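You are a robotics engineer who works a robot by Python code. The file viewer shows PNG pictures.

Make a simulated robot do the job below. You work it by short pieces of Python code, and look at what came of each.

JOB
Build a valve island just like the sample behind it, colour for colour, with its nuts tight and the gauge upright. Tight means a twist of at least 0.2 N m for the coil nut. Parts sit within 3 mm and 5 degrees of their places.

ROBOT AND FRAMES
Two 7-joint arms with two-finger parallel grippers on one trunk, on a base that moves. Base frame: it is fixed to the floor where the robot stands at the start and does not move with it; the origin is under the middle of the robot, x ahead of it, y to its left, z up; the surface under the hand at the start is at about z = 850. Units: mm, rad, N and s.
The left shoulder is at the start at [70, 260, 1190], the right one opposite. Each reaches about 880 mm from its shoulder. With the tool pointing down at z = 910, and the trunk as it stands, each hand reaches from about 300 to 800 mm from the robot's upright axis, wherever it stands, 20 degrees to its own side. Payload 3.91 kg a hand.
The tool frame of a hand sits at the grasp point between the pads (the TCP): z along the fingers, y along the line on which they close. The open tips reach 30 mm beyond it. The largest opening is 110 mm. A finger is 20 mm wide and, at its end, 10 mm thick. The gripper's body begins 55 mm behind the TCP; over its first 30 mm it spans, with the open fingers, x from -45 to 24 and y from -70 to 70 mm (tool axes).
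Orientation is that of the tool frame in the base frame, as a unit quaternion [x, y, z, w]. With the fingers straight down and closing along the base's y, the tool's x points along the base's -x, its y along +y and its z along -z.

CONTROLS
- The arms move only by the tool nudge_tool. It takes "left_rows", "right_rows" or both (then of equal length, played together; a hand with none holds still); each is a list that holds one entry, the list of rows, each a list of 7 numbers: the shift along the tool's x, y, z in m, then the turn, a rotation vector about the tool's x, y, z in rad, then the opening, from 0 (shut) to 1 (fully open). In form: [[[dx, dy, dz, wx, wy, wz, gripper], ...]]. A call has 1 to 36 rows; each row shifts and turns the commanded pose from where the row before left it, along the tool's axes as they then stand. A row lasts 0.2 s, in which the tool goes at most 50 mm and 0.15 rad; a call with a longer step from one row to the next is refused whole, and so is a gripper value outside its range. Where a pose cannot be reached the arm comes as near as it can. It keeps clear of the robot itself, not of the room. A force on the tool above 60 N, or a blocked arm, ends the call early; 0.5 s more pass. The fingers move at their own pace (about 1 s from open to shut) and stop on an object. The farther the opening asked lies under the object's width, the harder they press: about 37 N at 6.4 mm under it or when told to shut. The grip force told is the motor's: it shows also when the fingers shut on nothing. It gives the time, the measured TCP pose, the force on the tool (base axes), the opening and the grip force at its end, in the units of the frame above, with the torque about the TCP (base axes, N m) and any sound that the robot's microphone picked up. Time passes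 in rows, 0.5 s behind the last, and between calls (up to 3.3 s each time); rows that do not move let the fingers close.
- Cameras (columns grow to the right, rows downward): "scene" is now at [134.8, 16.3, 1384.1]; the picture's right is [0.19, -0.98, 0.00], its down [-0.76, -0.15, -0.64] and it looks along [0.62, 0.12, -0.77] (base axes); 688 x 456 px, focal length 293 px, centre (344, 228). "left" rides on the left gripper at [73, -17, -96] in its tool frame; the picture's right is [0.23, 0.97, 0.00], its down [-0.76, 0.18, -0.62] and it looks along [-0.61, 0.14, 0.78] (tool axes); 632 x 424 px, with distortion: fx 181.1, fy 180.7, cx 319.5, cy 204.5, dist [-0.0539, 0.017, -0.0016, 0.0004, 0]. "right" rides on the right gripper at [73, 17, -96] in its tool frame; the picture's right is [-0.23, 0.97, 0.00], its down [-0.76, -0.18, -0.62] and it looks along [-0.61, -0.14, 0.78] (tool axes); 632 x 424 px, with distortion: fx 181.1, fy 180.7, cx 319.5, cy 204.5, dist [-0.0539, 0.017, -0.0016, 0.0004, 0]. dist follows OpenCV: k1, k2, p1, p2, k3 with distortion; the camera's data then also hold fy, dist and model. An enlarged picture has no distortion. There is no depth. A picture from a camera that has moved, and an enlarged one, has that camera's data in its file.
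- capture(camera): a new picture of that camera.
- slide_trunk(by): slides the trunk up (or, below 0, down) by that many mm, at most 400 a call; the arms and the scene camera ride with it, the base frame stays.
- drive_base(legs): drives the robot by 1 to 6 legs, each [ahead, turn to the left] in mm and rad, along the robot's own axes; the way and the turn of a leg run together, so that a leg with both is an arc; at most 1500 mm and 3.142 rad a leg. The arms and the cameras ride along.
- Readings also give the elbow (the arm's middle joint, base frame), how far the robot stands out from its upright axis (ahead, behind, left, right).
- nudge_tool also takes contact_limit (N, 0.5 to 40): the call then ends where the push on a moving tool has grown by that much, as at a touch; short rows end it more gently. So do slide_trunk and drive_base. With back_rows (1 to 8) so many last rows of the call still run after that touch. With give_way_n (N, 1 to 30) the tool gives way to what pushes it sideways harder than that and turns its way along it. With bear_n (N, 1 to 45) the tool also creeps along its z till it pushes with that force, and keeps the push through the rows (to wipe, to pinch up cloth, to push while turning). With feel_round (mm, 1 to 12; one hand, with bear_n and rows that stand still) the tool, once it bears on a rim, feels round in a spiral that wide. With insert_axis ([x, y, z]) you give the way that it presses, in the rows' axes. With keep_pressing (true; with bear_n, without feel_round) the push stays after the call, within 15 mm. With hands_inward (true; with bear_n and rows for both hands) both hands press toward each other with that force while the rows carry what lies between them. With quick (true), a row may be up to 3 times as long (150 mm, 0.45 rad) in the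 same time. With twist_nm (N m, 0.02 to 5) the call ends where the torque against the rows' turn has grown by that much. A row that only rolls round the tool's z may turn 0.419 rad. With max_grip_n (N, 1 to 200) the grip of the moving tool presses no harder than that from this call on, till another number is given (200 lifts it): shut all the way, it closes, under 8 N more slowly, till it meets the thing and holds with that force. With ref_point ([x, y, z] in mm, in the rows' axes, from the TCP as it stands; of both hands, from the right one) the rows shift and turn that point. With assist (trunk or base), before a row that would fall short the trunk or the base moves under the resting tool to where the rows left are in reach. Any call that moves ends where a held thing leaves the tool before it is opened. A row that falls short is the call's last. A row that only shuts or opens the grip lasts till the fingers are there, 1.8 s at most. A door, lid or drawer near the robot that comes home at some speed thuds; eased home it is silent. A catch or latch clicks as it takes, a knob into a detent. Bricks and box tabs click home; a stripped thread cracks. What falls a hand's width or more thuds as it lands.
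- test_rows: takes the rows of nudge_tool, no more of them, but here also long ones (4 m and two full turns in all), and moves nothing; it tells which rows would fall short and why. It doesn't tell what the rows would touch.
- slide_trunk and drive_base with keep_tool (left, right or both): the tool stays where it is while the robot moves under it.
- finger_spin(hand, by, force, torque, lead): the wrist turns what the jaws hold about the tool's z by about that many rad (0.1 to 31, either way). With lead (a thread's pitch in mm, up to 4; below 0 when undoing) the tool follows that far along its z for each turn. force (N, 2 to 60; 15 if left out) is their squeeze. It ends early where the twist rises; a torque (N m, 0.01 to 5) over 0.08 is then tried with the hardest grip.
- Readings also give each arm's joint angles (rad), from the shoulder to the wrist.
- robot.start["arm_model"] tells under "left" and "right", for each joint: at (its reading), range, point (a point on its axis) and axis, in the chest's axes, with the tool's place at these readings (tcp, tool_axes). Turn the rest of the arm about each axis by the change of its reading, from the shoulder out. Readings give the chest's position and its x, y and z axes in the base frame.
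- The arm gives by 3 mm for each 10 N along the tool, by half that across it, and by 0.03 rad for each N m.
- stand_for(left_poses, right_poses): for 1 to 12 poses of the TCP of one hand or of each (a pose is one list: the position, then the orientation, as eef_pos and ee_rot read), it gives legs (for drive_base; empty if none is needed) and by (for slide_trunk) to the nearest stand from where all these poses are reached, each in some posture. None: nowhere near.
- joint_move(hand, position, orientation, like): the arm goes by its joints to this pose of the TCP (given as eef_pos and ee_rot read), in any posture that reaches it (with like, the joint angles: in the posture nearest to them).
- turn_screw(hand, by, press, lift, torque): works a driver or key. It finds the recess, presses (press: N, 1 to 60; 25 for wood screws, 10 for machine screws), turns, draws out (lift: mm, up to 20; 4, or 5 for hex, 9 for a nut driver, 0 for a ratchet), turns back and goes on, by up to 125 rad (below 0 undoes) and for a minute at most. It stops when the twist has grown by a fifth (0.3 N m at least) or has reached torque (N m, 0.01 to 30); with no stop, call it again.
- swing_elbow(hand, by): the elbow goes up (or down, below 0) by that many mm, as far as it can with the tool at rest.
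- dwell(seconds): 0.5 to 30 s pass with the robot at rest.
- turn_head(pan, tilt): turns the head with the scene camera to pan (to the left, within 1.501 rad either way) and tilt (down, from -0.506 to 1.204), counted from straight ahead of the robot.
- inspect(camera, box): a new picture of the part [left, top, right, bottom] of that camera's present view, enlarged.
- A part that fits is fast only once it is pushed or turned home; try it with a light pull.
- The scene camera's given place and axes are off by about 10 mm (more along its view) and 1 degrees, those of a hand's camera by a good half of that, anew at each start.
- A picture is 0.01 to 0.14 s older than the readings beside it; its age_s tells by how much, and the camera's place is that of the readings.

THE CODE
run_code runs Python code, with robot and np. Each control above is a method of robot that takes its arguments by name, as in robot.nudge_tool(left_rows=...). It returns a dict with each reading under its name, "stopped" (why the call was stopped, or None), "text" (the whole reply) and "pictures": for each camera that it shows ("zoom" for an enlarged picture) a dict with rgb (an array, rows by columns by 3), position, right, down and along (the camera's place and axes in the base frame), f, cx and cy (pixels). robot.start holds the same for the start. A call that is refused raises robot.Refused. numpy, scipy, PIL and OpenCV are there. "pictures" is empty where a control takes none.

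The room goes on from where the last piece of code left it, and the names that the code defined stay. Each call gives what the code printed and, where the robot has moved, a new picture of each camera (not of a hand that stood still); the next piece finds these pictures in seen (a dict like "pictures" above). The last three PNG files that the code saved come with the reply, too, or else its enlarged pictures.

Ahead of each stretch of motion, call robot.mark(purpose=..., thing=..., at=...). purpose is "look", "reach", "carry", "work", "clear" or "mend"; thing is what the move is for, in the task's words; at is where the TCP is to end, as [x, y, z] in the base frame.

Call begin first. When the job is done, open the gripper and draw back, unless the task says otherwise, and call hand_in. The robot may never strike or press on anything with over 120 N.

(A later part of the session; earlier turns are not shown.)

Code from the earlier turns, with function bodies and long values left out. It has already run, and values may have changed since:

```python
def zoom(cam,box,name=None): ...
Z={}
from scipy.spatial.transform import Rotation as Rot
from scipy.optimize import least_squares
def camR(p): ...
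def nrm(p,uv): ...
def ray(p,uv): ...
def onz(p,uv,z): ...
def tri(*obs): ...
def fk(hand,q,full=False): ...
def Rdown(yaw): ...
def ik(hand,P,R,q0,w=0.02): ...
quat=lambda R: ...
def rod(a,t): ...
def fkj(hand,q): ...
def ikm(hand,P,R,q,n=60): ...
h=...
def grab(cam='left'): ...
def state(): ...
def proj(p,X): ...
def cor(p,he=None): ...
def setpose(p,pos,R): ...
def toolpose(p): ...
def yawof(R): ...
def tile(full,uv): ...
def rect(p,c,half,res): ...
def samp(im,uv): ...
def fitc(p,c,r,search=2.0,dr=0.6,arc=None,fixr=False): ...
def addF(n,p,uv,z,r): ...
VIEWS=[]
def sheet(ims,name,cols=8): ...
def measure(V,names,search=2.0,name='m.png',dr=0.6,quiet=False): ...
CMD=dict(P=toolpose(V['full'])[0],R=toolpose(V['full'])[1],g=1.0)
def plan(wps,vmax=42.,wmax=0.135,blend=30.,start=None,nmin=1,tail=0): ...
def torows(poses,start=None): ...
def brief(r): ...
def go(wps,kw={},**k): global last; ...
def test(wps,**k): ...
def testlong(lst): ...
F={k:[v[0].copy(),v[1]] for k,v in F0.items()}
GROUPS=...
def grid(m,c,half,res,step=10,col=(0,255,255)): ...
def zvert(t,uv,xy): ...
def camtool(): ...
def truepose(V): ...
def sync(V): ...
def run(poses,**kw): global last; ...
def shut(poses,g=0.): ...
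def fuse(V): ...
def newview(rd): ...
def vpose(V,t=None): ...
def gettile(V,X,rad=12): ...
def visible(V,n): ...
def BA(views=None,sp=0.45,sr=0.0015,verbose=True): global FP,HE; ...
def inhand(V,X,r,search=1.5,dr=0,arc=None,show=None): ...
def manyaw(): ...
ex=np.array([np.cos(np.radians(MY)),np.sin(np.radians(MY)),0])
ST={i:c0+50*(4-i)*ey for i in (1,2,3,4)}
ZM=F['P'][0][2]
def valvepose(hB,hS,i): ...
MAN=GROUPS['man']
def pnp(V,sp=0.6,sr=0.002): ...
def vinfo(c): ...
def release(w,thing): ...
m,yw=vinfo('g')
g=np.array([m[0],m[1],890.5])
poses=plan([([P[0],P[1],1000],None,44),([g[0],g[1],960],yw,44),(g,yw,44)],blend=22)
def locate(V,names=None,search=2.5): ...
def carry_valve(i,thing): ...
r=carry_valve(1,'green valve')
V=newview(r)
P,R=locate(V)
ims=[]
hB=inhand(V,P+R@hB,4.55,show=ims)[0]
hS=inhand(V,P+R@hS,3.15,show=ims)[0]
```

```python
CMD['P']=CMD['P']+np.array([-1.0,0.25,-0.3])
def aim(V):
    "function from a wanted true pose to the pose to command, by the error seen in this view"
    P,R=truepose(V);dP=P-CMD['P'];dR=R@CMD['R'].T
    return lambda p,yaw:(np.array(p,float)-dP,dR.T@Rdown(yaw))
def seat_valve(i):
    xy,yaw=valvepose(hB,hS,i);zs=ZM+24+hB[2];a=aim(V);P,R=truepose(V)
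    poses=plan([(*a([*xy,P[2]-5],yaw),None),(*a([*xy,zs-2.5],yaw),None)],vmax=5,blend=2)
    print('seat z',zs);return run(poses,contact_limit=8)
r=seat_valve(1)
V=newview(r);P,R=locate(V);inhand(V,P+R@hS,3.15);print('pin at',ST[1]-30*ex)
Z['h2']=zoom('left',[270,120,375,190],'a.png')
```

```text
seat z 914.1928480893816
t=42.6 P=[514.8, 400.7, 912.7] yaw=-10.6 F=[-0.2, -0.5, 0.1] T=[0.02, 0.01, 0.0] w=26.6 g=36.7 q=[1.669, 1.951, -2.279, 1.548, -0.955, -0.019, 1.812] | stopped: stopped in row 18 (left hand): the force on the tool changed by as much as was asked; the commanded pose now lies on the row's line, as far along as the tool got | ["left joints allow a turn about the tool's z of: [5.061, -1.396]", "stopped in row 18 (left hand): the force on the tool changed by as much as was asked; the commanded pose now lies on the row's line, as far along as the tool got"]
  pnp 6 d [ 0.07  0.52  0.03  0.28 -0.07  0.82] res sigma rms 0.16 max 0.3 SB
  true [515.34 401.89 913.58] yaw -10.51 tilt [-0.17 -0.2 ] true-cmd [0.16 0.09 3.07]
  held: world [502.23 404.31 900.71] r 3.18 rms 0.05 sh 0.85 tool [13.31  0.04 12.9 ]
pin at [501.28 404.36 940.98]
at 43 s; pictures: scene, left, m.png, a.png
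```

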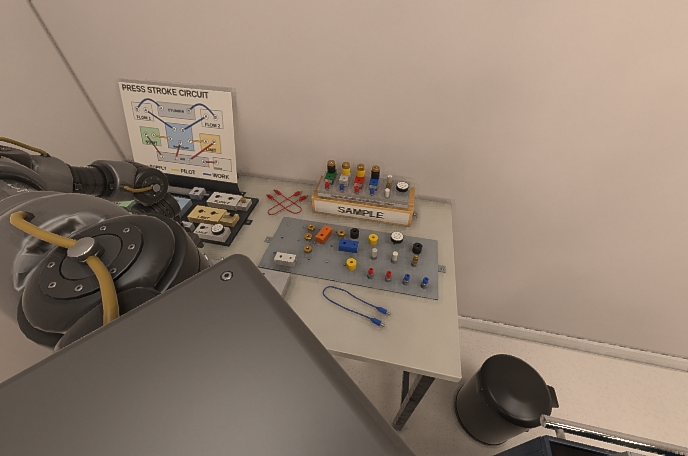

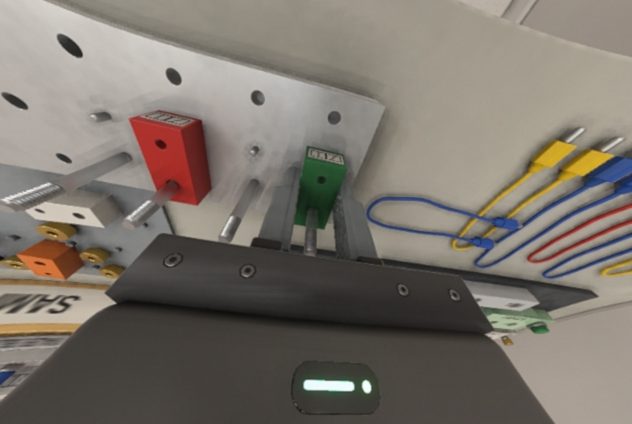

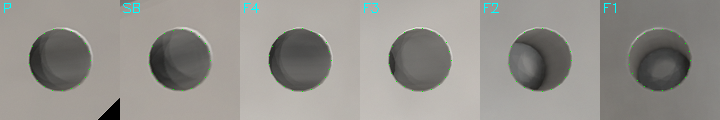

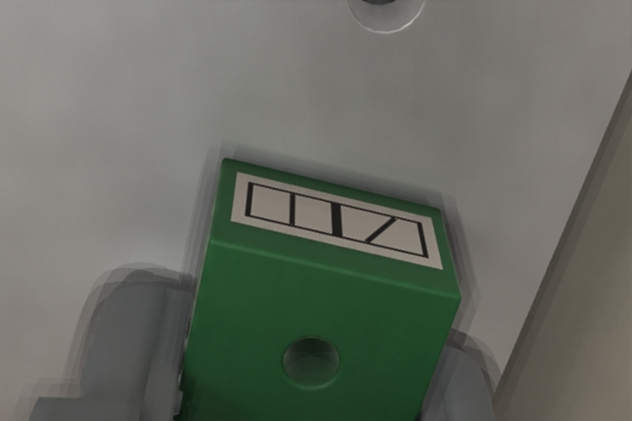

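```python
CMD['P'][2]=P[2]
def fetch_valve(c,thing,w0,wopen=74):
    global V,hB,hS
    m,yw=vinfo(c);a=np.array([np.cos(np.radians(yw)),np.sin(np.radians(yw)),0]);g=m+1.7*a;g[2]=890.5;yw-=90
    robot.mark(purpose='reach',thing=thing,at=g.tolist())
    P=CMD['P']
    poses=plan([([P[0],P[1],1003],None,w0),([g[0],g[1],975],yw,wopen),(g,yw,wopen)],blend=22)
    r=run(shut(poses+[poses[-1]]))
    V=newview(r);P,R=locate(V,[n for n in F if n[0] in 'nok' and visible(V,n)])
    ims=[];hB=inhand(V,F[c+'B'][0],4.6,show=ims,search=2.5)[0];hS=inhand(V,F[c+'S'][0],3.15,show=ims,search=2.5)[0];sheet(ims,'a.png');print(np.linalg.norm(hB-hS))
release(44,'green valve')
fetch_valve('w','white valve',44)
```

```text
t=43.3 P=[515.6, 401.0, 913.7] yaw=-10.6 F=[-0.1, 0.0, -1.1] T=[-0.01, -0.04, -0.01] w=43.6 g=0.0 q=[1.67, 1.948, -2.283, 1.548, -0.953, -0.019, 1.813] | stopped: None | ["left joints allow a turn about the tool's z of: [5.061, -1.396]"]
t=47.3 P=[568.0, 151.3, 887.1] yaw=-9.3 F=[0.3, 0.9, 0.4] T=[0.0, -0.01, 0.02] w=57.7 g=37.1 q=[1.255, 1.372, -1.96, 1.653, -0.876, -0.106, 2.482] | stopped: None | ["left joints allow a turn about the tool's z of: [5.585, -0.524]"]
  true [568.09 151.96 887.7 ] yaw -9.28 tilt [-0.4  -0.25] true-cmd [ 0.53  1.05 -2.8 ]
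  held: world [569.3  164.75 877.63] r 4.62 rms 0.05 sh 0.93 tool [ 0.81 12.87 10.01]
  held: world [564.47 135.29 877.62] r 3.15 rms 0.06 sh 0.78 tool [  0.83 -16.97  10.18]
29.845402021860618
at 47 s; pictures: scene, left, m.png, a.png
```

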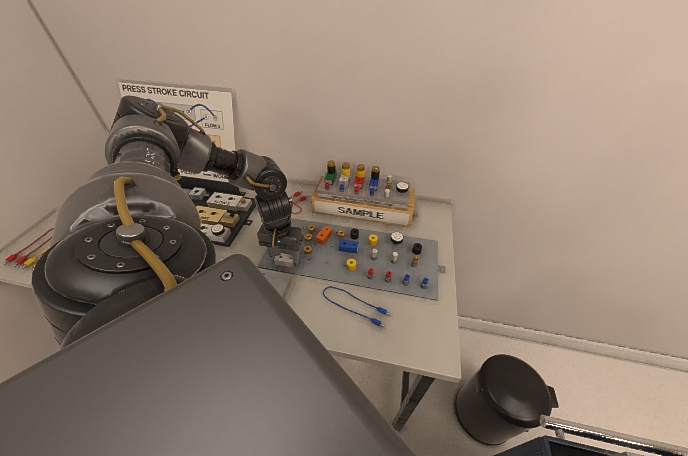

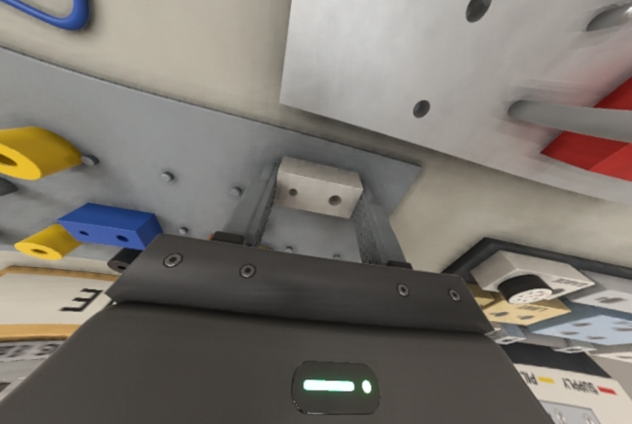

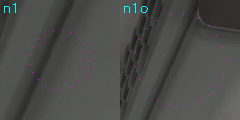

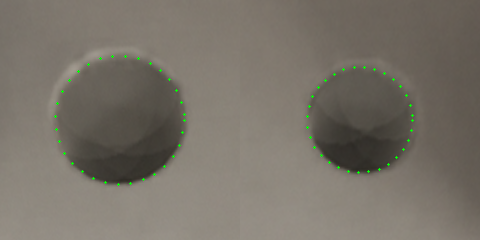

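```python
P,R=locate(V,['P','SB','bB','bS','y1'])
hB=inhand(V,F['wB'][0],4.6,search=2.5)[0];hS=inhand(V,F['wS'][0],3.15,search=2.5)[0];print(np.linalg.norm(hB-hS))
Z['h2']=zoom('left',[265,150,375,225],'a.png')
```

```text
pnp 4 d [ 0.77 -0.65 -0.09  0.94  0.52 -2.33] res sigma rms 0.45 max 1.0 SB
  true [568.82 151.22 887.58] yaw -9.41 tilt [-0.43 -0.2 ] true-cmd [ 1.26  0.31 -2.92]
  held: world [569.97 164.   877.63] r 4.62 rms 0.05 sh 0.93 tool [ 0.89 12.84  9.9 ]
  held: world [565.06 134.59 877.62] r 3.15 rms 0.06 sh 0.79 tool [  0.93 -16.97  10.05]
29.814394407262185
at 47 s; pictures: m.png, a.png
```

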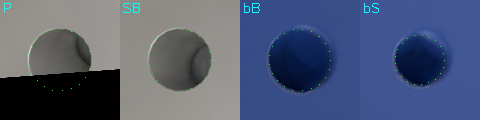

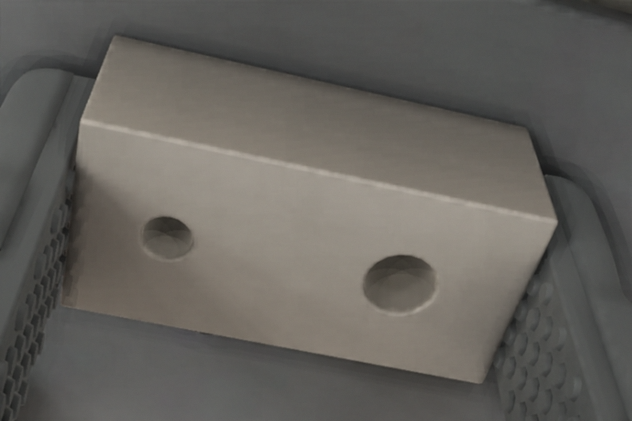

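```python
CMD['P']=CMD['P']+np.array([0.3,0.3,-1.5])
r=carry_valve(2,'white valve')
V=newview(r);P,R=locate(V,[n for n in ('F1','F2','F3','F4','SF','G','P','st1') if visible(V,n)])
ims=[];hB=inhand(V,P+R@hB,4.6,show=ims)[0];hS=inhand(V,P+R@hS,3.15,show=ims)[0];sheet(ims,'a.png');print(ST[2],np.linalg.norm(hB-hS))
```

```text
t=50.9 P=[509.0, 350.9, 986.2] yaw=-100.4 F=[0.3, 0.9, -0.8] T=[-0.02, -0.02, -0.02] w=57.7 g=37.1 q=[1.445, 1.976, -1.89, 1.817, -1.138, -0.047, 0.461] | stopped: None | ["left joints allow a turn about the tool's z of: [3.491, -2.618]"]
  pnp 5 d [-0.64  0.68  0.07 -0.91 -0.18  0.74] res sigma rms 0.44 max 1.0 st1
  true [508.52 351.32 987.2 ] yaw -100.29 tilt [-0.4 -0.4] true-cmd [0.01 0.17 1.32]
  held: world [521.29 349.77 977.22] r 4.65 rms 0.04 sh 0.74 tool [ 0.83 12.9   9.9 ]
  held: world [491.76 355.05 977.24] r 3.25 rms 0.05 sh 0.72 tool [  0.75 -17.1   10.05]
[521.38 349.62 940.98] 30.002586567401494
at 51 s; pictures: scene, left, m.png, a.png
```

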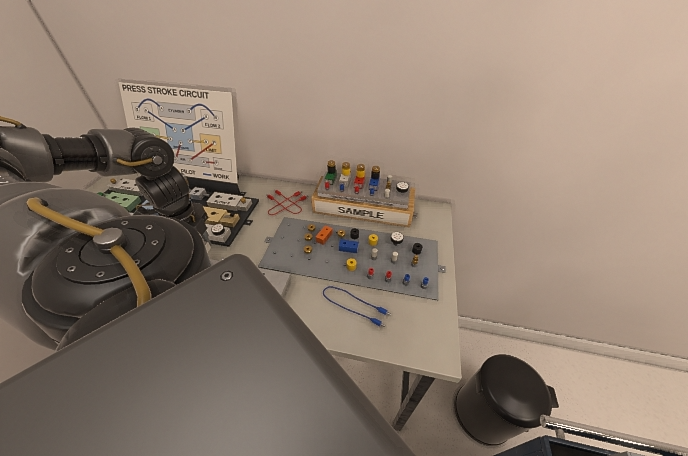

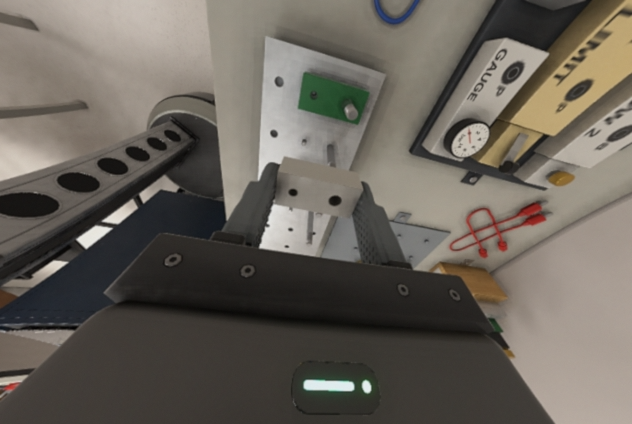

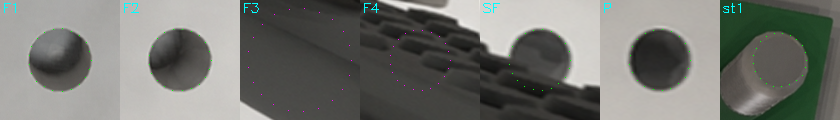

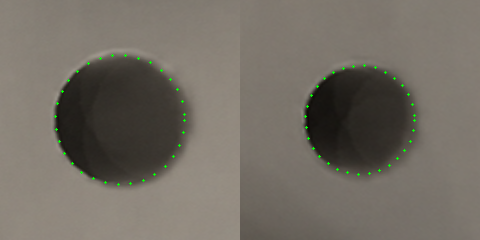

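```python
r=seat_valve(2)
V=newview(r);P,R=locate(V,['F1','F2','st1']);inhand(V,P+R@hS,3.15);print('pin at',ST[2]-30*ex)
Z['h2']=zoom('left',[265,130,385,215],'a.png')
```

```text
seat z 911.3771402562314
t=55.3 P=[507.9, 349.7, 910.2] yaw=-101.0 F=[-0.8, 0.2, 0.0] T=[0.02, 0.07, 0.01] w=57.7 g=36.6 q=[1.477, 1.854, -2.225, 1.71, -0.827, -0.075, 0.449] | stopped: stopped in row 18 (left hand): the force on the tool changed by as much as was asked; the commanded pose now lies on the row's line, as far along as the tool got | ["left joints allow a turn about the tool's z of: [3.491, -2.793]", "stopped in row 18 (left hand): the force on the tool changed by as much as was asked; the commanded pose now lies on the row's line, as far along as the tool got"]
  pnp 2 d [ 0.28  0.04  0.27 -0.26 -0.22  0.06] res sigma rms 0.21 max 0.3 F2
  true [508.8  350.31 911.09] yaw -101.06 tilt [0.25 0.25] true-cmd [ 0.25 -0.77  3.53]
  held: world [492.13 354.27 900.99] r 3.37 rms 0.04 sh 0.94 tool [  0.64 -17.16  10.05]
pin at [491.91 355.24 940.98]
at 55 s; pictures: scene, left, m.png, a.png
```

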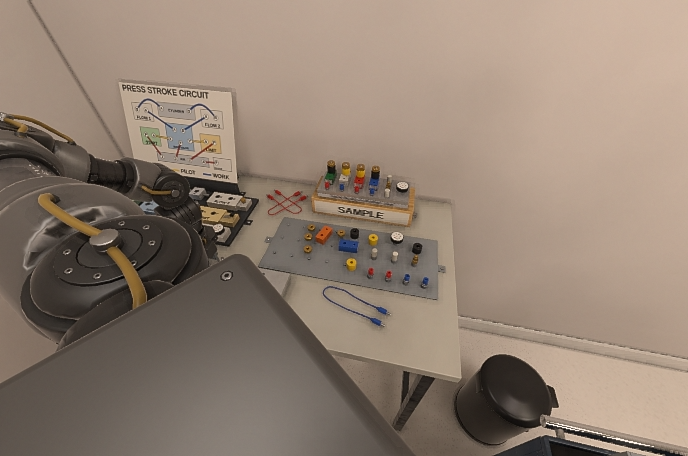

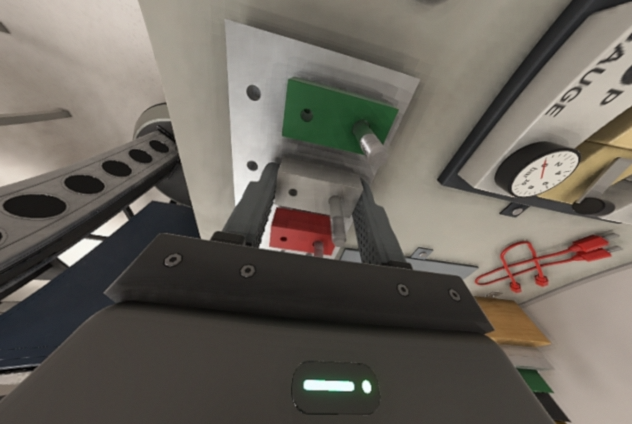

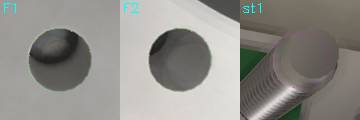

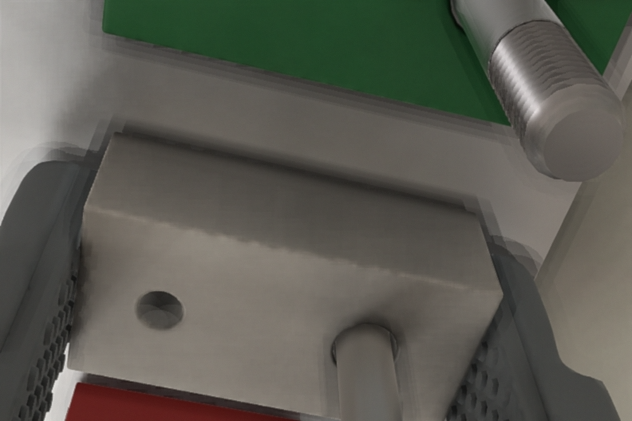

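```python
CMD['P'][2]=P[2]-1.3
release(72,'white valve')
fetch_valve('b','blue valve',72)
```

```text
t=56.0 P=[508.7, 349.2, 910.4] yaw=-101.0 F=[0.4, 0.4, 0.2] T=[0.0, 0.01, 0.02] w=72.5 g=0.1 q=[1.475, 1.852, -2.227, 1.709, -0.826, -0.073, 0.449] | stopped: None | ["left joints allow a turn about the tool's z of: [3.491, -2.793]"]
t=61.0 P=[627.6, -33.6, 892.0] yaw=-8.6 F=[-0.1, 0.9, -0.1] T=[0.02, 0.05, 0.02] w=58.0 g=37.0 q=[1.274, 0.922, -1.782, 1.232, -1.086, -0.017, 2.564] | stopped: None | ["left joints allow a turn about the tool's z of: [5.76, -0.524]"]
  pnp 7 d [-0.15 -0.11 -0.16 -0.47  0.91  0.33] res sigma rms 0.55 max 1.4 n1o
  true [627.68 -33.14 892.16] yaw -8.55 tilt [-0.33 -0.34] true-cmd [2.17 1.5  1.66]
  held: world [627.71 -20.2  877.62] r 4.57 rms 0.04 sh 0.85 tool [ 1.82 12.9  14.46]
  held: world [623.29 -49.84 877.62] r 3.08 rms 0.05 sh 0.83 tool [  1.78 -17.07  14.66]
29.96817435912124
at 61 s; pictures: scene, left, m.png, a.png
```

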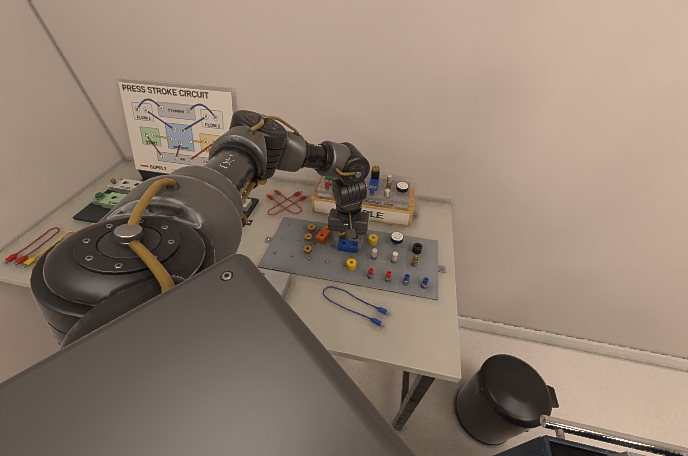

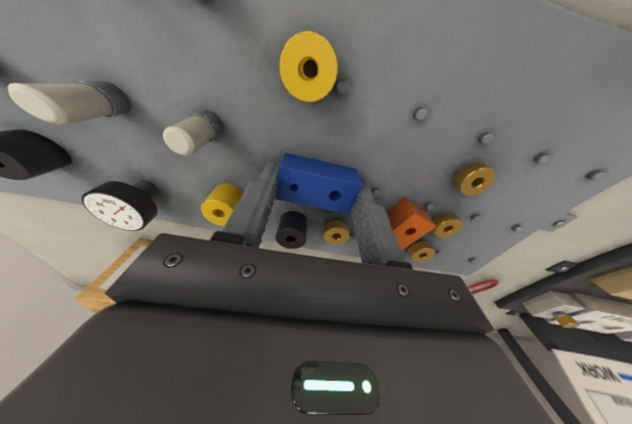

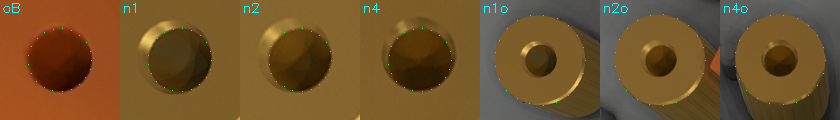

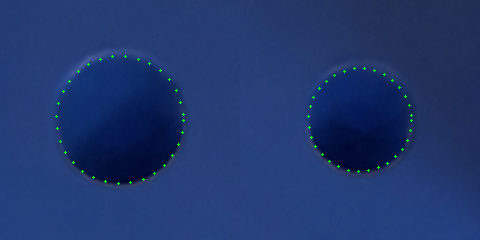

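```python
Vb=V
for n in('y1','y2','k1','k2'):F[n+'o']=[F[n][0]+[0,0,0.4],14.1]
GROUPS['coilo']=['y1o','y2o','k1o','k2o']
measure(V,['y1','y2','k1','y1o','y2o','k1o'],search=1.5,dr=0.3)
Z['sil']=zoom('left',[150,95,240,165],'a.png')
Z['gau']=zoom('left',[70,165,170,240],'b.png')
Z['sil2']=zoom('left',[0,65,140,135])
```

```text
y1 [554.2  -43.66 877.11] d [-0.14 -0.24] r 4.84 rms 0.06 sh 0.58 BAD
y2 [ 653.94 -110.72  877.15] d [ 0.19 -0.05] r 4.49 rms 0.03 sh 1.00 
k1 [679.15 -52.88 877.19] d [0.01 0.08] r 4.49 rms 0.05 sh 0.97 
y1o [554.56 -43.27 877.51] d [0.22 0.15] r 13.98 rms 0.02 sh 0.76 
y2o [ 653.88 -110.67  877.55] d [0.14 0.01] r 14.01 rms 0.03 sh 0.64 
k1o [678.97 -52.86 877.59] d [-0.17  0.1 ] r 13.92 rms 0.05 sh 0.92
at 61 s; pictures: m.png, a.png, b.png
```

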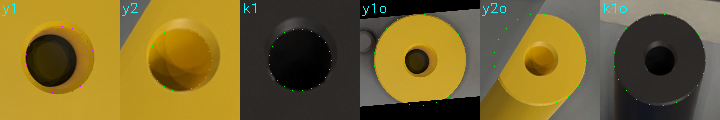

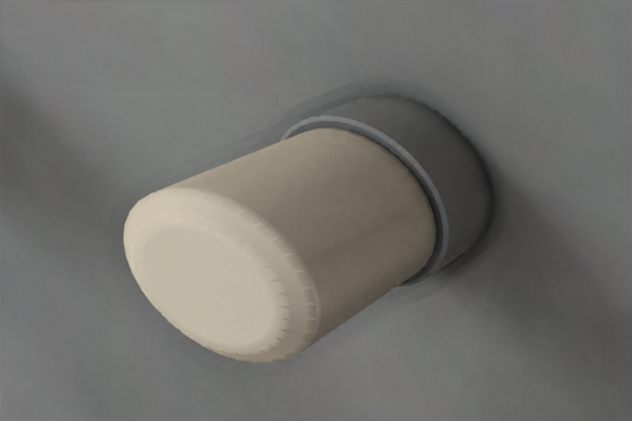

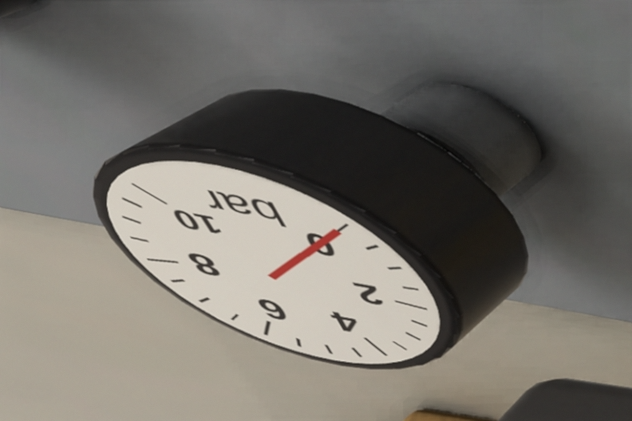

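```python
CMD['P']=CMD['P']+np.array([0.6,0.3,0.6])
r=carry_valve(4,'blue valve')
V=newview(r);P,R=locate(V,[n for n in ('F2','F3','F4','SF','G','P','st3','st2') if visible(V,n)])
ims=[];hB=inhand(V,P+R@hB,4.55,show=ims)[0];hS=inhand(V,P+R@hS,3.1,show=ims)[0];sheet(ims,'a.png');print(ST[4],np.linalg.norm(hB-hS))
```

```text
t=64.7 P=[489.4, 252.1, 991.7] yaw=-100.4 F=[-1.0, 0.5, -0.7] T=[0.0, -0.02, 0.01] w=58.0 g=36.7 q=[1.477, 1.843, -1.878, 2.063, -1.201, -0.154, 0.826] | stopped: None | ["left joints allow a turn about the tool's z of: [3.84, -2.094]"]
  pnp 3 d [ 0.39 -0.06  0.17 -0.29 -0.56  0.4 ] res sigma rms 0.18 max 0.3 F3
  true [490.59 252.01 990.97] yaw -100.39 tilt [-0.18 -0.47] true-cmd [ 0.97 -0.03  0.53]
  held: world [503.53 251.21 976.48] r 4.79 rms 0.04 sh 0.76 tool [ 1.67 12.9  14.46]
  held: world [473.87 256.54 976.32] r 3.36 rms 0.04 sh 0.83 tool [  1.57 -17.23  14.66]
[502.65 251.39 940.98] 30.132178783028078
at 65 s; pictures: scene, left, m.png, a.png
```

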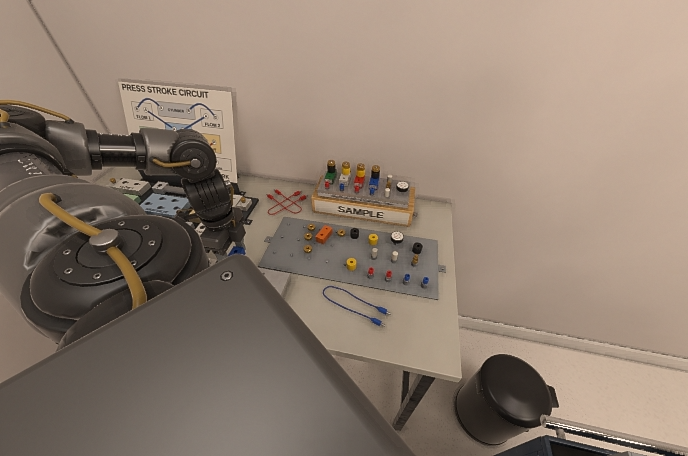

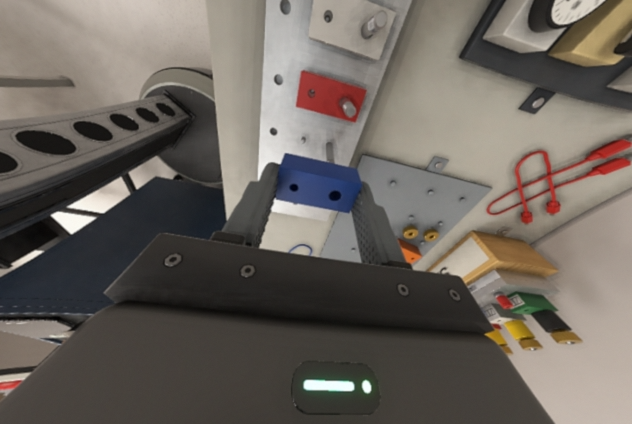

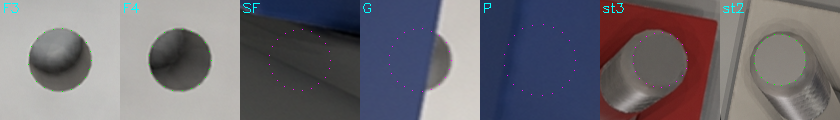

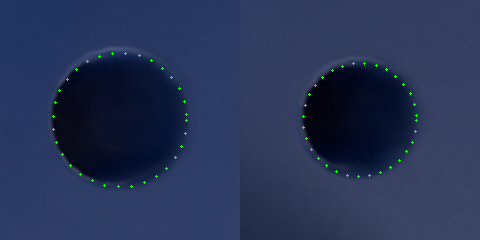

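```python
r=seat_valve(4)
V=newview(r);P,R=locate(V,['F3','F4','G','F2']);inhand(V,P+R@hS,3.2);print('pin at',ST[4]-30*ex)
Z['h2']=zoom('left',[265,130,385,215],'a.png')
```

```text
seat z 915.9344858869694
t=69.3 P=[487.9, 252.4, 916.0] yaw=-101.4 F=[0.4, 0.6, 0.4] T=[0.03, 0.02, -0.02] w=58.0 g=36.7 q=[1.37, 1.716, -2.112, 1.944, -0.857, -0.225, 0.761] | stopped: stopped in row 18 (left hand): the force on the tool changed by as much as was asked; the commanded pose now lies on the row's line, as far along as the tool got | ["left joints allow a turn about the tool's z of: [3.665, -2.269]", "stopped in row 18 (left hand): the force on the tool changed by as much as was asked; the commanded pose now lies on the row's line, as far along as the tool got"]
  pnp 3 d [ 0.89 -0.2  -0.08 -0.42 -1.18  1.08] res sigma rms 0.12 max 0.2 F4
  true [489.18 252.44 915.85] yaw -101.31 tilt [0.11 0.1 ] true-cmd [0.42 0.21 2.94]
  held: world [472.61 257.33 901.16] r 3.42 rms 0.04 sh 0.88 tool [  1.51 -17.23  14.66]
pin at [473.18 257.01 940.98]
at 69 s; pictures: scene, left, m.png, a.png
```

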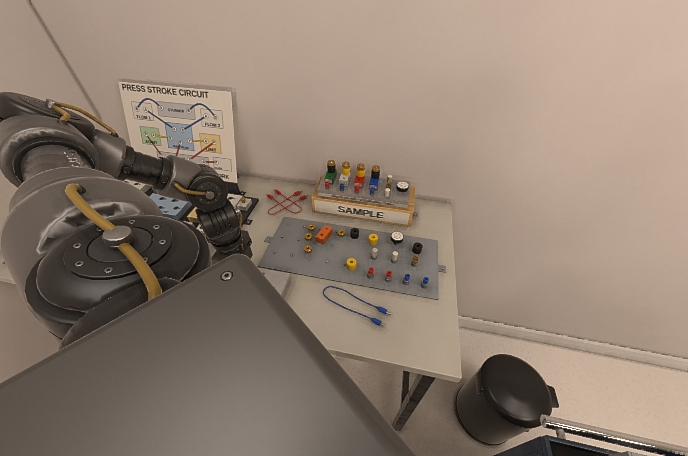

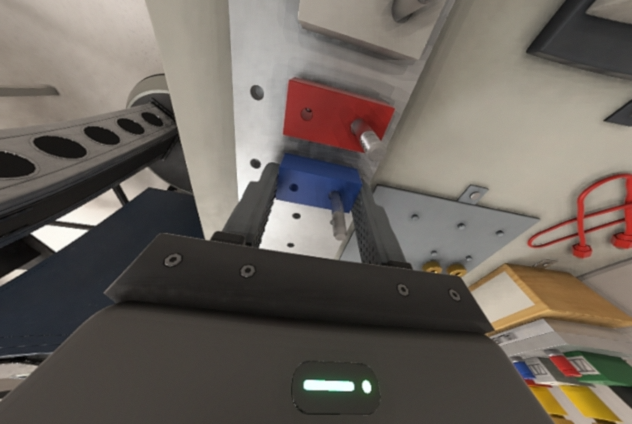

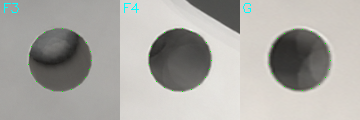

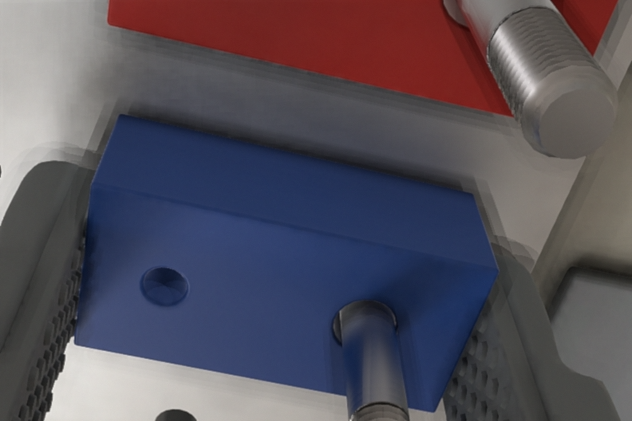

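```python
v0c=vpose(VIEWS[0],Z['v0c']);l1=cor(Z['l1'])
a=tri((v0c,(178,178)),(l1,(329,257)));print('sample fitting 4 top',a)
b=tri((v0c,(163,343)),(l1,(292,387)));print('sample stud 4 top',b)
print('front silencer', onz(l1,(214,229),a[0][2]+3),'gauge',onz(l1,(133,254),a[0][2]+3))
for n in ('k1','y2','k2','n3','n4'):print(n,F[n][0],'to fitting row',(a[0]-F[n][0])@ex,'to stud row',(b[0]-F[n][0])@ex)
BA(verbose=False)
for n in ('y1o','y2o','k1o','k2','n1o','n2o','n3o','n4o','fr1','fr2','fb1','fb2','P','st1'):print(n,F[n][0])
```

```text
sample fitting 4 top (array([ 780.51, -106.04,  968.85]), [np.float64(0.09532533661025458), np.float64(0.09532533660999437)])
sample stud 4 top (array([ 843.66, -118.71, 1007.39]), [np.float64(0.30827591459800546), np.float64(0.3082759145979005)])
front silencer [ 771.73 -152.14  971.85] gauge [ 799.46 -201.77  971.85]
k1 [679.14 -52.96 877.19] to fitting row 109.5185707608349 to stud row 173.92494450846468
y2 [ 653.75 -110.68  877.15] to fitting row 123.64406805951872 to stud row 188.05044180714847
k2 [ 621.44 -244.35  877.15] to fitting row 130.33488675816938 to stud row 194.74126050579912
n3 [706.16  89.2  866.24] to fitting row 109.60308792454063 to stud row 174.0094616721704
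n4 [683.52 -10.08 866.25] to fitting row 113.24167279338799 to stud row 177.64804654101775
cam in tool [ 74.83 -15.94 -92.55] rot mrad [-2.61  1.87 -5.12] sd [0.18 0.39 0.58 0.82 0.99 1.1 ] finger [ 9.57  0.98 29.97]
y1o [554.53 -43.18 877.55]
y2o [ 654.12 -111.1   877.55]
k1o [679.5  -53.11 877.55]
k2 [ 621.06 -244.35  877.68]
n1o [612.66  90.57 866.92]
n2o [664.29  94.8  866.97]
n3o [706.38  88.95 866.98]
n4o [683.58 -10.27 866.98]
fr1 [522.08 -97.32 888.08]
fr2 [ 512.61 -146.42  888.09]
fb1 [ 503.15 -195.54  888.09]
fb2 [ 493.69 -244.63  888.11]
P [469.58 208.93 877.7 ]
st1 [530.77 398.73 941.14]
at 69 s; pictures: none, as the robot has not moved
```

```python
P,R=truepose(V);CMD['P'][2]=P[2]-0.8
DONE=set()
def trayfeat(V):
    return [n for n in F if (n[0] in 'noky' or n[:2] in('fr','fb')) and n[:2] not in DONE and n[:3] not in DONE and visible(V,n) and not hidden(V,F[n][0])]
def hidden(V,X):
    "is the line of sight blocked by a finger"
    P,R=truepose(V);o=R.T@(vpose(V)['position']-P);e=R.T@(X-P);s=np.linspace(0,1,200)[:,None];L=o+(e-o)*s;w=V['w']/2
    return bool(((np.abs(L[:,0])<13)&(L[:,2]<33)&(np.abs(L[:,1])>w-4)&(np.abs(L[:,1])<w+18)).any())
def fetch_round(n,thing,yaw,wopen,zg,w0,zup=1003,zmid=975,rin=4.5,rout=14.0):
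    global V,h
    g=F[n+'o'][0].copy() if n+'o' in F and n!='k2' else F[n][0].copy();g[2]=zg
    robot.mark(purpose='reach',thing=thing,at=g.tolist())
    P=CMD['P']
    poses=plan([([P[0],P[1],zup],None,w0),([g[0],g[1],zmid],yaw,wopen),(g,yaw,wopen)],blend=22)
    r=run(shut(poses+[poses[-1]]));DONE.add(n)
    V=newview(r);P,R=locate(V,trayfeat(V) or ['P'])
    ims=[];h=inhand(V,F[n][0],rin,show=ims,search=3)[0];inhand(V,P+R@h+[0,0,0.4],rout,show=ims,search=1);sheet(ims,'a.png')
release(72,'blue valve')
fetch_round('k1','black coil',-45,46,890.5,72)
```

```text
t=70.2 P=[488.1, 252.1, 915.5] yaw=-101.4 F=[-0.5, 0.2, 0.3] T=[0.02, 0.01, -0.02] w=71.4 g=0.1 q=[1.368, 1.716, -2.115, 1.944, -0.853, -0.225, 0.761] | stopped: None | ["left joints allow a turn about the tool's z of: [3.665, -2.269]"]
t=74.4 P=[681.4, -52.7, 890.4] yaw=-44.8 F=[-0.3, -0.8, -0.3] T=[0.03, -0.05, 0.02] w=26.0 g=37.6 q=[1.278, 0.763, -1.791, 0.82, -1.114, 0.127, 1.721] | stopped: None | ["left joints allow a turn about the tool's z of: [5.061, -1.571]"]
  pnp 10 d [-0.48  0.56  0.32 -0.72  0.65  2.37] res sigma rms 0.67 max 1.9 y2o
  true [680.79 -51.55 890.56] yaw -44.65 tilt [-0.24 -0.23] true-cmd [1.29 1.57 0.06]
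  held: world [680.84 -51.68 877.71] r 4.55 rms 0.02 sh 1.00 tool [-0.12  0.02 12.86]
  held: world [680.7  -51.58 878.11] r 13.97 rms 0.03 sh 0.74 tool [ 0.04 -0.02 12.46]
at 74 s; pictures: scene, left, m.png, a.png
```

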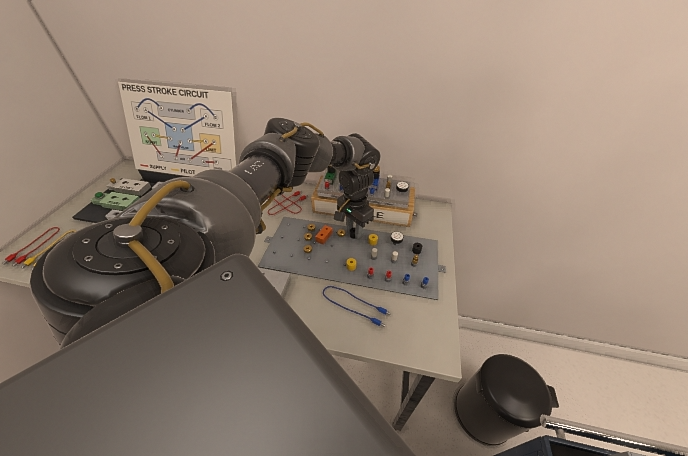

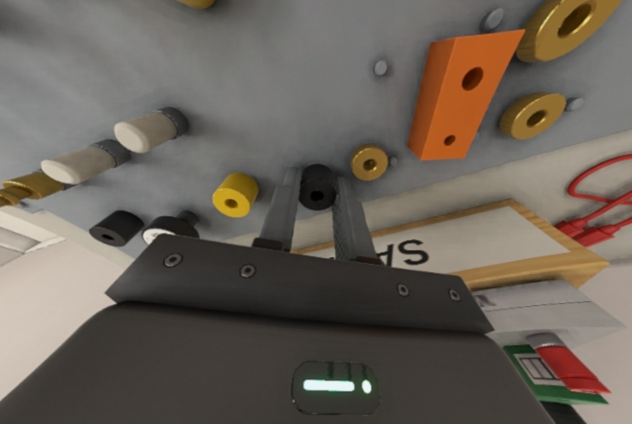

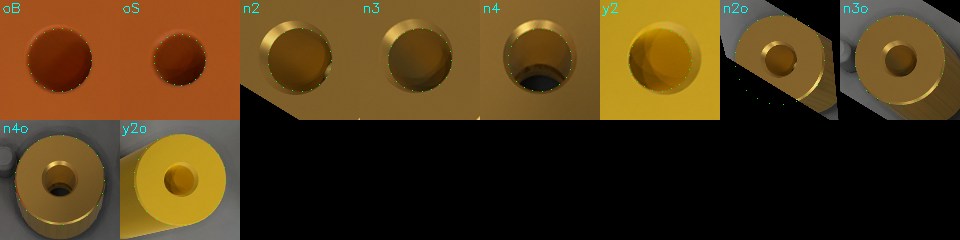

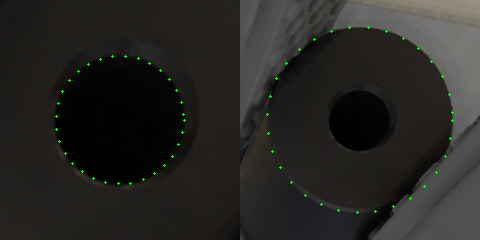

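```python
def carry_round(i,thing,H,zseat,yaw=-45,gap=7,zl=945):
    "H: height of the part, h: its top centre in the tool"
    global V,h
    R=Rdown(yaw);xy=(ST[i]-R@h)[:2];zh=ST[i][2]+H+h[2]+gap
    robot.mark(purpose='carry',thing=thing,at=[*xy,zseat+H+h[2]])
    P=CMD['P'];d=xy-P[:2];d/=np.linalg.norm(d);y0=yawof(CMD['R'])
    poses=plan([([P[0],P[1],zl],None,None),([*(P[:2]+d*70),zh+14],y0+(yaw-y0)*0.3,None),([*(xy-d*12),zh+10],yaw,None),([*xy,zh],yaw,None)],blend=30)
    r=run(poses);V=newview(r)
    return locate(V,[n for n in MAN if visible(V,n) and not hidden(V,F[n][0])])
P,R=carry_round(1,'black coil',23.6,ZM+24)
ims=[];h=inhand(V,P+R@h,4.5,show=ims)[0];inhand(V,P+R@h+[0,0,.4],14,show=ims);sheet(ims,'a.png');print(ST[1])
```

```text
t=77.9 P=[530.7, 400.3, 985.1] yaw=-44.8 F=[0.1, -0.8, -0.8] T=[-0.02, 0.02, 0.0] w=26.0 g=36.7 q=[1.405, 1.969, -1.883, 1.618, -1.103, 0.049, 1.258] | stopped: None | ["left joints allow a turn about the tool's z of: [4.538, -1.745]"]
  pnp 8 d [ 0.51 -0.5  -0.15 -0.79  0.18  0.19] res sigma rms 0.39 max 0.8 SB
  true [532.11 399.85 984.29] yaw -44.74 tilt [-0.25 -0.23] true-cmd [ 1.46  1.04 -0.15]
  held: world [532.13 399.74 971.43] r 4.57 rms 0.02 sh 1.00 tool [-0.1   0.02 12.86]
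  held: world [532.   399.8  971.83] r 13.98 rms 0.04 sh 0.67 tool [ 0.05 -0.03 12.46]
[530.75 398.73 940.98]
at 78 s; pictures: scene, left, m.png, a.png
```

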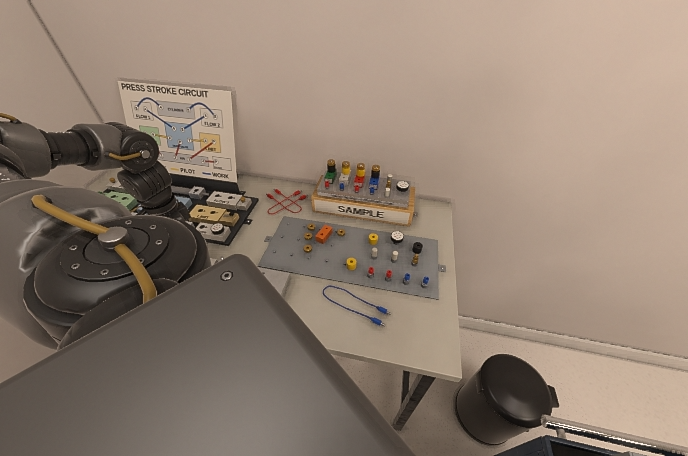

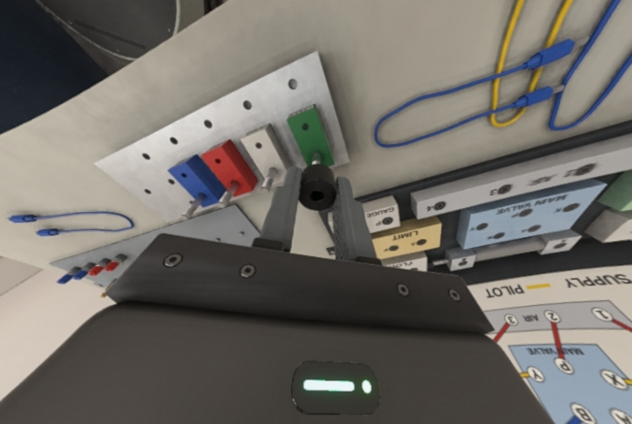

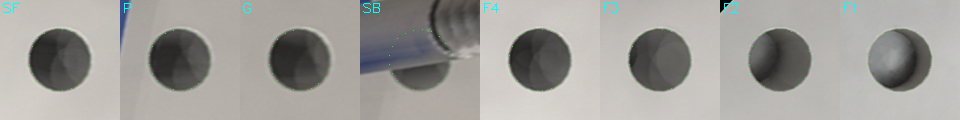

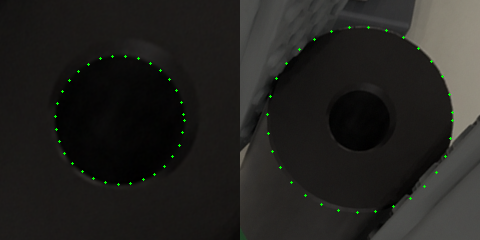

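```python
CMD['P']=CMD['P']+[1.1,0.9,0]
def seat_round(i,H,zseat,yaw=-45,lim=8,over=2.5):
    global V
    R=Rdown(yaw);xy=(ST[i]-R@h)[:2];zs=zseat+H+h[2];a=aim(V);P,R=truepose(V)
    poses=plan([(*a([*xy,P[2]-3.5],yaw),None),(*a([*xy,zs-over],yaw),None)],vmax=5,blend=1.5)
    print('seat z',zs);r=run(poses,contact_limit=lim)
    V=newview(r);P,R=locate(V,[n for n in MAN if visible(V,n) and not hidden(V,F[n][0]) and n!='SB'])
    if r['stopped']:CMD['P'][2]=P[2]-0.5
    return P,R
P,R=seat_round(1,23.6,ZM+24)
Z['h2']=zoom('left',[265,130,385,215],'a.png')
```

```text
seat z 937.9334785826869
t=81.2 P=[529.9, 397.1, 938.0] yaw=-45.3 F=[3.2, 0.7, 0.8] T=[-0.02, -0.09, 0.01] w=26.0 g=36.5 q=[1.47, 1.911, -2.105, 1.569, -0.944, 0.031, 1.262] | stopped: stopped in row 12 (left hand): the force on the tool changed by as much as was asked; the commanded pose now lies on the row's line, as far along as the tool got | ["left joints allow a turn about the tool's z of: [4.538, -1.92]", "stopped in row 12 (left hand): the force on the tool changed by as much as was asked; the commanded pose now lies on the row's line, as far along as the tool got"]
  pnp 5 d [ 0.14  0.61 -0.17  0.46 -0.15  0.86] res sigma rms 0.19 max 0.4 F2
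  true [530.22 398.38 937.44] yaw -45.23 tilt [-0.06  0.23] true-cmd [-0.09 -0.27  1.85]
at 81 s; pictures: scene, left, m.png, a.png
```

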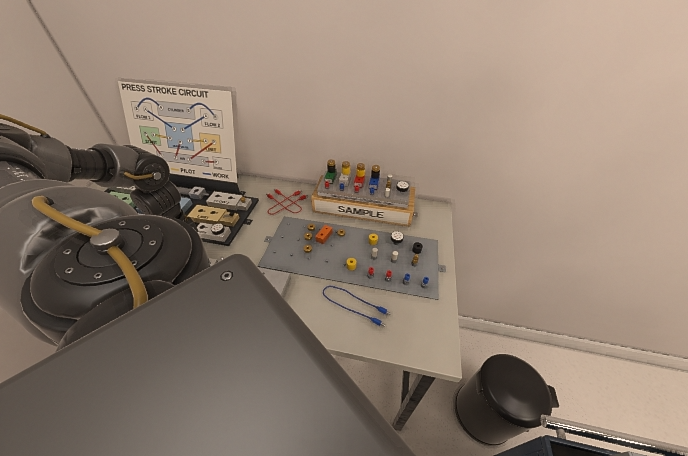

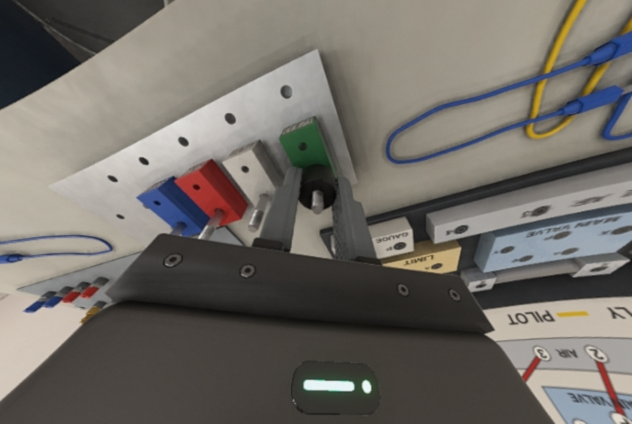

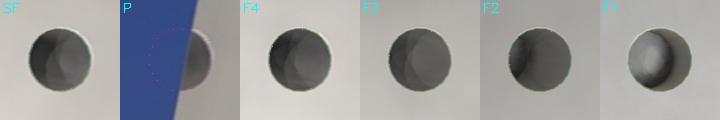

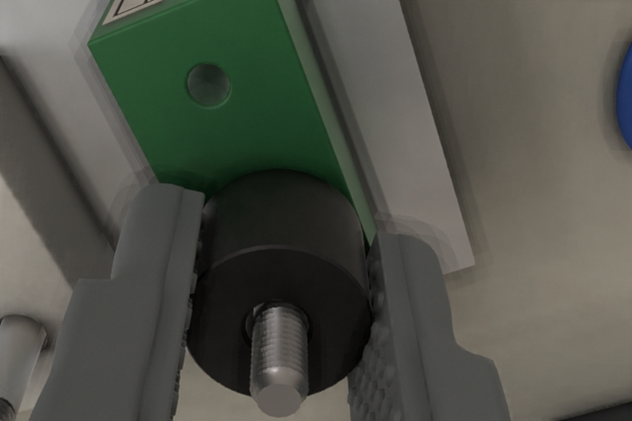

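```python
release(42,'black coil')
fetch_round('y1','yellow coil',-45,46,890.5,42,zup=1000,zmid=975)
assert 24<last['left_gripper_width']<30 and np.hypot(*h[:2])<4
P,R=carry_round(2,'yellow coil',23.6,ZM+24)
ims=[];h=inhand(V,P+R@h,4.5,show=ims)[0];inhand(V,P+R@h+[0,0,.4],14,show=ims);sheet(ims,'a.png');print(ST[2])
```

```text
t=81.8 P=[528.7, 398.7, 937.9] yaw=-45.3 F=[0.0, 0.2, 0.2] T=[-0.02, 0.01, 0.02] w=41.8 g=0.1 q=[1.47, 1.915, -2.107, 1.574, -0.942, 0.03, 1.264] | stopped: None | ["left joints allow a turn about the tool's z of: [4.538, -1.92]"]
t=86.4 P=[553.8, -44.5, 893.9] yaw=-44.8 F=[0.3, 0.4, 0.1] T=[0.01, -0.03, -0.01] w=26.6 g=37.3 q=[1.292, 0.963, -1.833, 1.567, -1.075, -0.155, 2.197] | stopped: None | ["left joints allow a turn about the tool's z of: [5.411, -0.873]"]
  pnp 7 d [ 0.1   0.15 -0.37 -1.9   0.59  1.16] res sigma rms 0.36 max 0.8 n1o
  true [554.46 -42.87 893.97] yaw -44.63 tilt [-0.09 -0.22] true-cmd [-0.07  0.31  3.47]
  held: world [554.95 -43.52 877.62] r 4.45 rms 0.06 sh 0.88 tool [-0.78 -0.05 16.35]
  held: world [554.9  -43.57 878.02] r 13.96 rms 0.05 sh 0.78 tool [-0.78 -0.12 15.95]
t=89.8 P=[521.6, 349.0, 987.5] yaw=-44.8 F=[-0.2, -1.1, -0.7] T=[-0.04, 0.02, 0.04] w=26.6 g=36.9 q=[1.454, 1.953, -1.871, 1.784, -1.159, -0.038, 1.426] | stopped: None | ["left joints allow a turn about the tool's z of: [4.538, -1.571]"]
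  pnp 8 d [-0.46 -0.15  0.28 -0.65  1.19  0.14] res sigma rms 0.26 max 0.7 P
  true [521.33 348.91 988.29] yaw -44.68 tilt [-0.11 -0.14] true-cmd [ 0.47 -1.3   0.35]
  held: world [521.9  348.24 971.94] r 4.56 rms 0.02 sh 1.00 tool [-0.87 -0.03 16.35]
  held: world [521.78 348.35 972.34] r 13.95 rms 0.03 sh 0.75 tool [-0.71 -0.04 15.95]
[521.38 349.62 940.98]
at 90 s; pictures: scene, left, m.png, a.png
```

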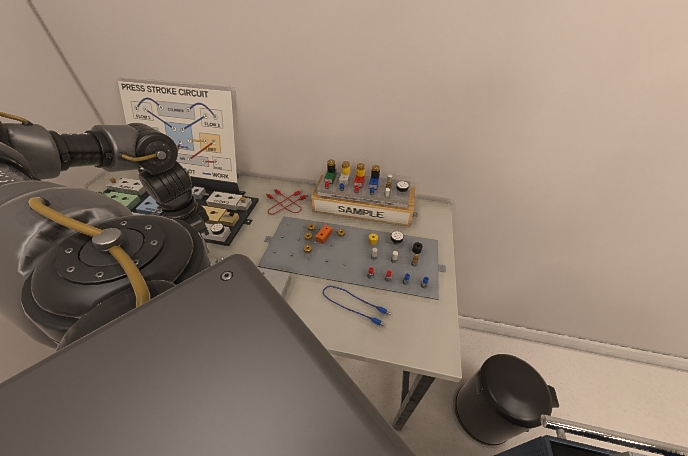

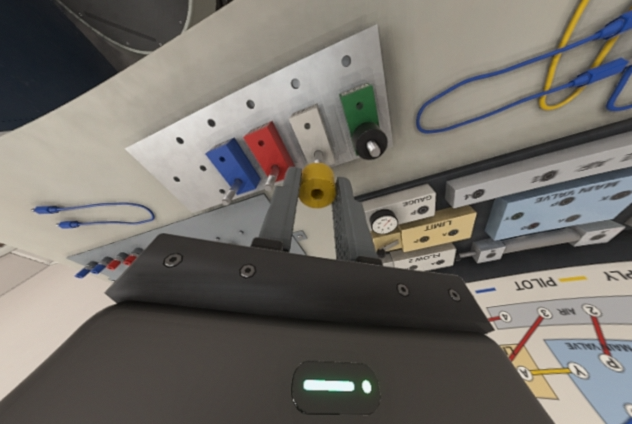

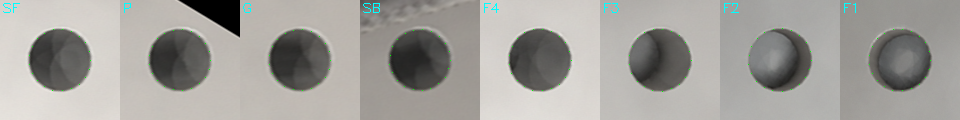

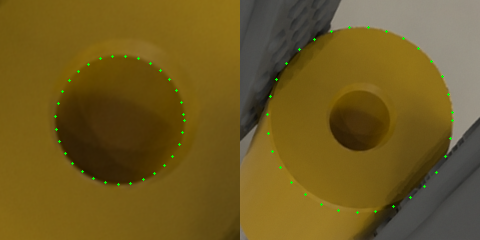

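```python
h[0]+=0.08
P,R=seat_round(2,23.6,ZM+24)
```

```text
seat z 941.428165741849
t=93.0 P=[519.8, 350.2, 941.3] yaw=-45.2 F=[2.8, 0.9, 2.0] T=[-0.02, -0.07, 0.01] w=26.6 g=37.4 q=[1.485, 1.897, -2.079, 1.721, -0.981, -0.054, 1.403] | stopped: stopped in row 12 (left hand): the force on the tool changed by as much as was asked; the commanded pose now lies on the row's line, as far along as the tool got | ["left joints allow a turn about the tool's z of: [4.538, -1.745]", "stopped in row 12 (left hand): the force on the tool changed by as much as was asked; the commanded pose now lies on the row's line, as far along as the tool got"]
  pnp 7 d [-0.09 -0.42 -0.17 -0.48  0.12  0.25] res sigma rms 0.12 max 0.3 F4
  true [520.12 349.98 941.  ] yaw -45.20 tilt [ 0.05 -0.2 ] true-cmd [-0.25 -1.51  2.42]
at 93 s; pictures: scene, left, m.png
```

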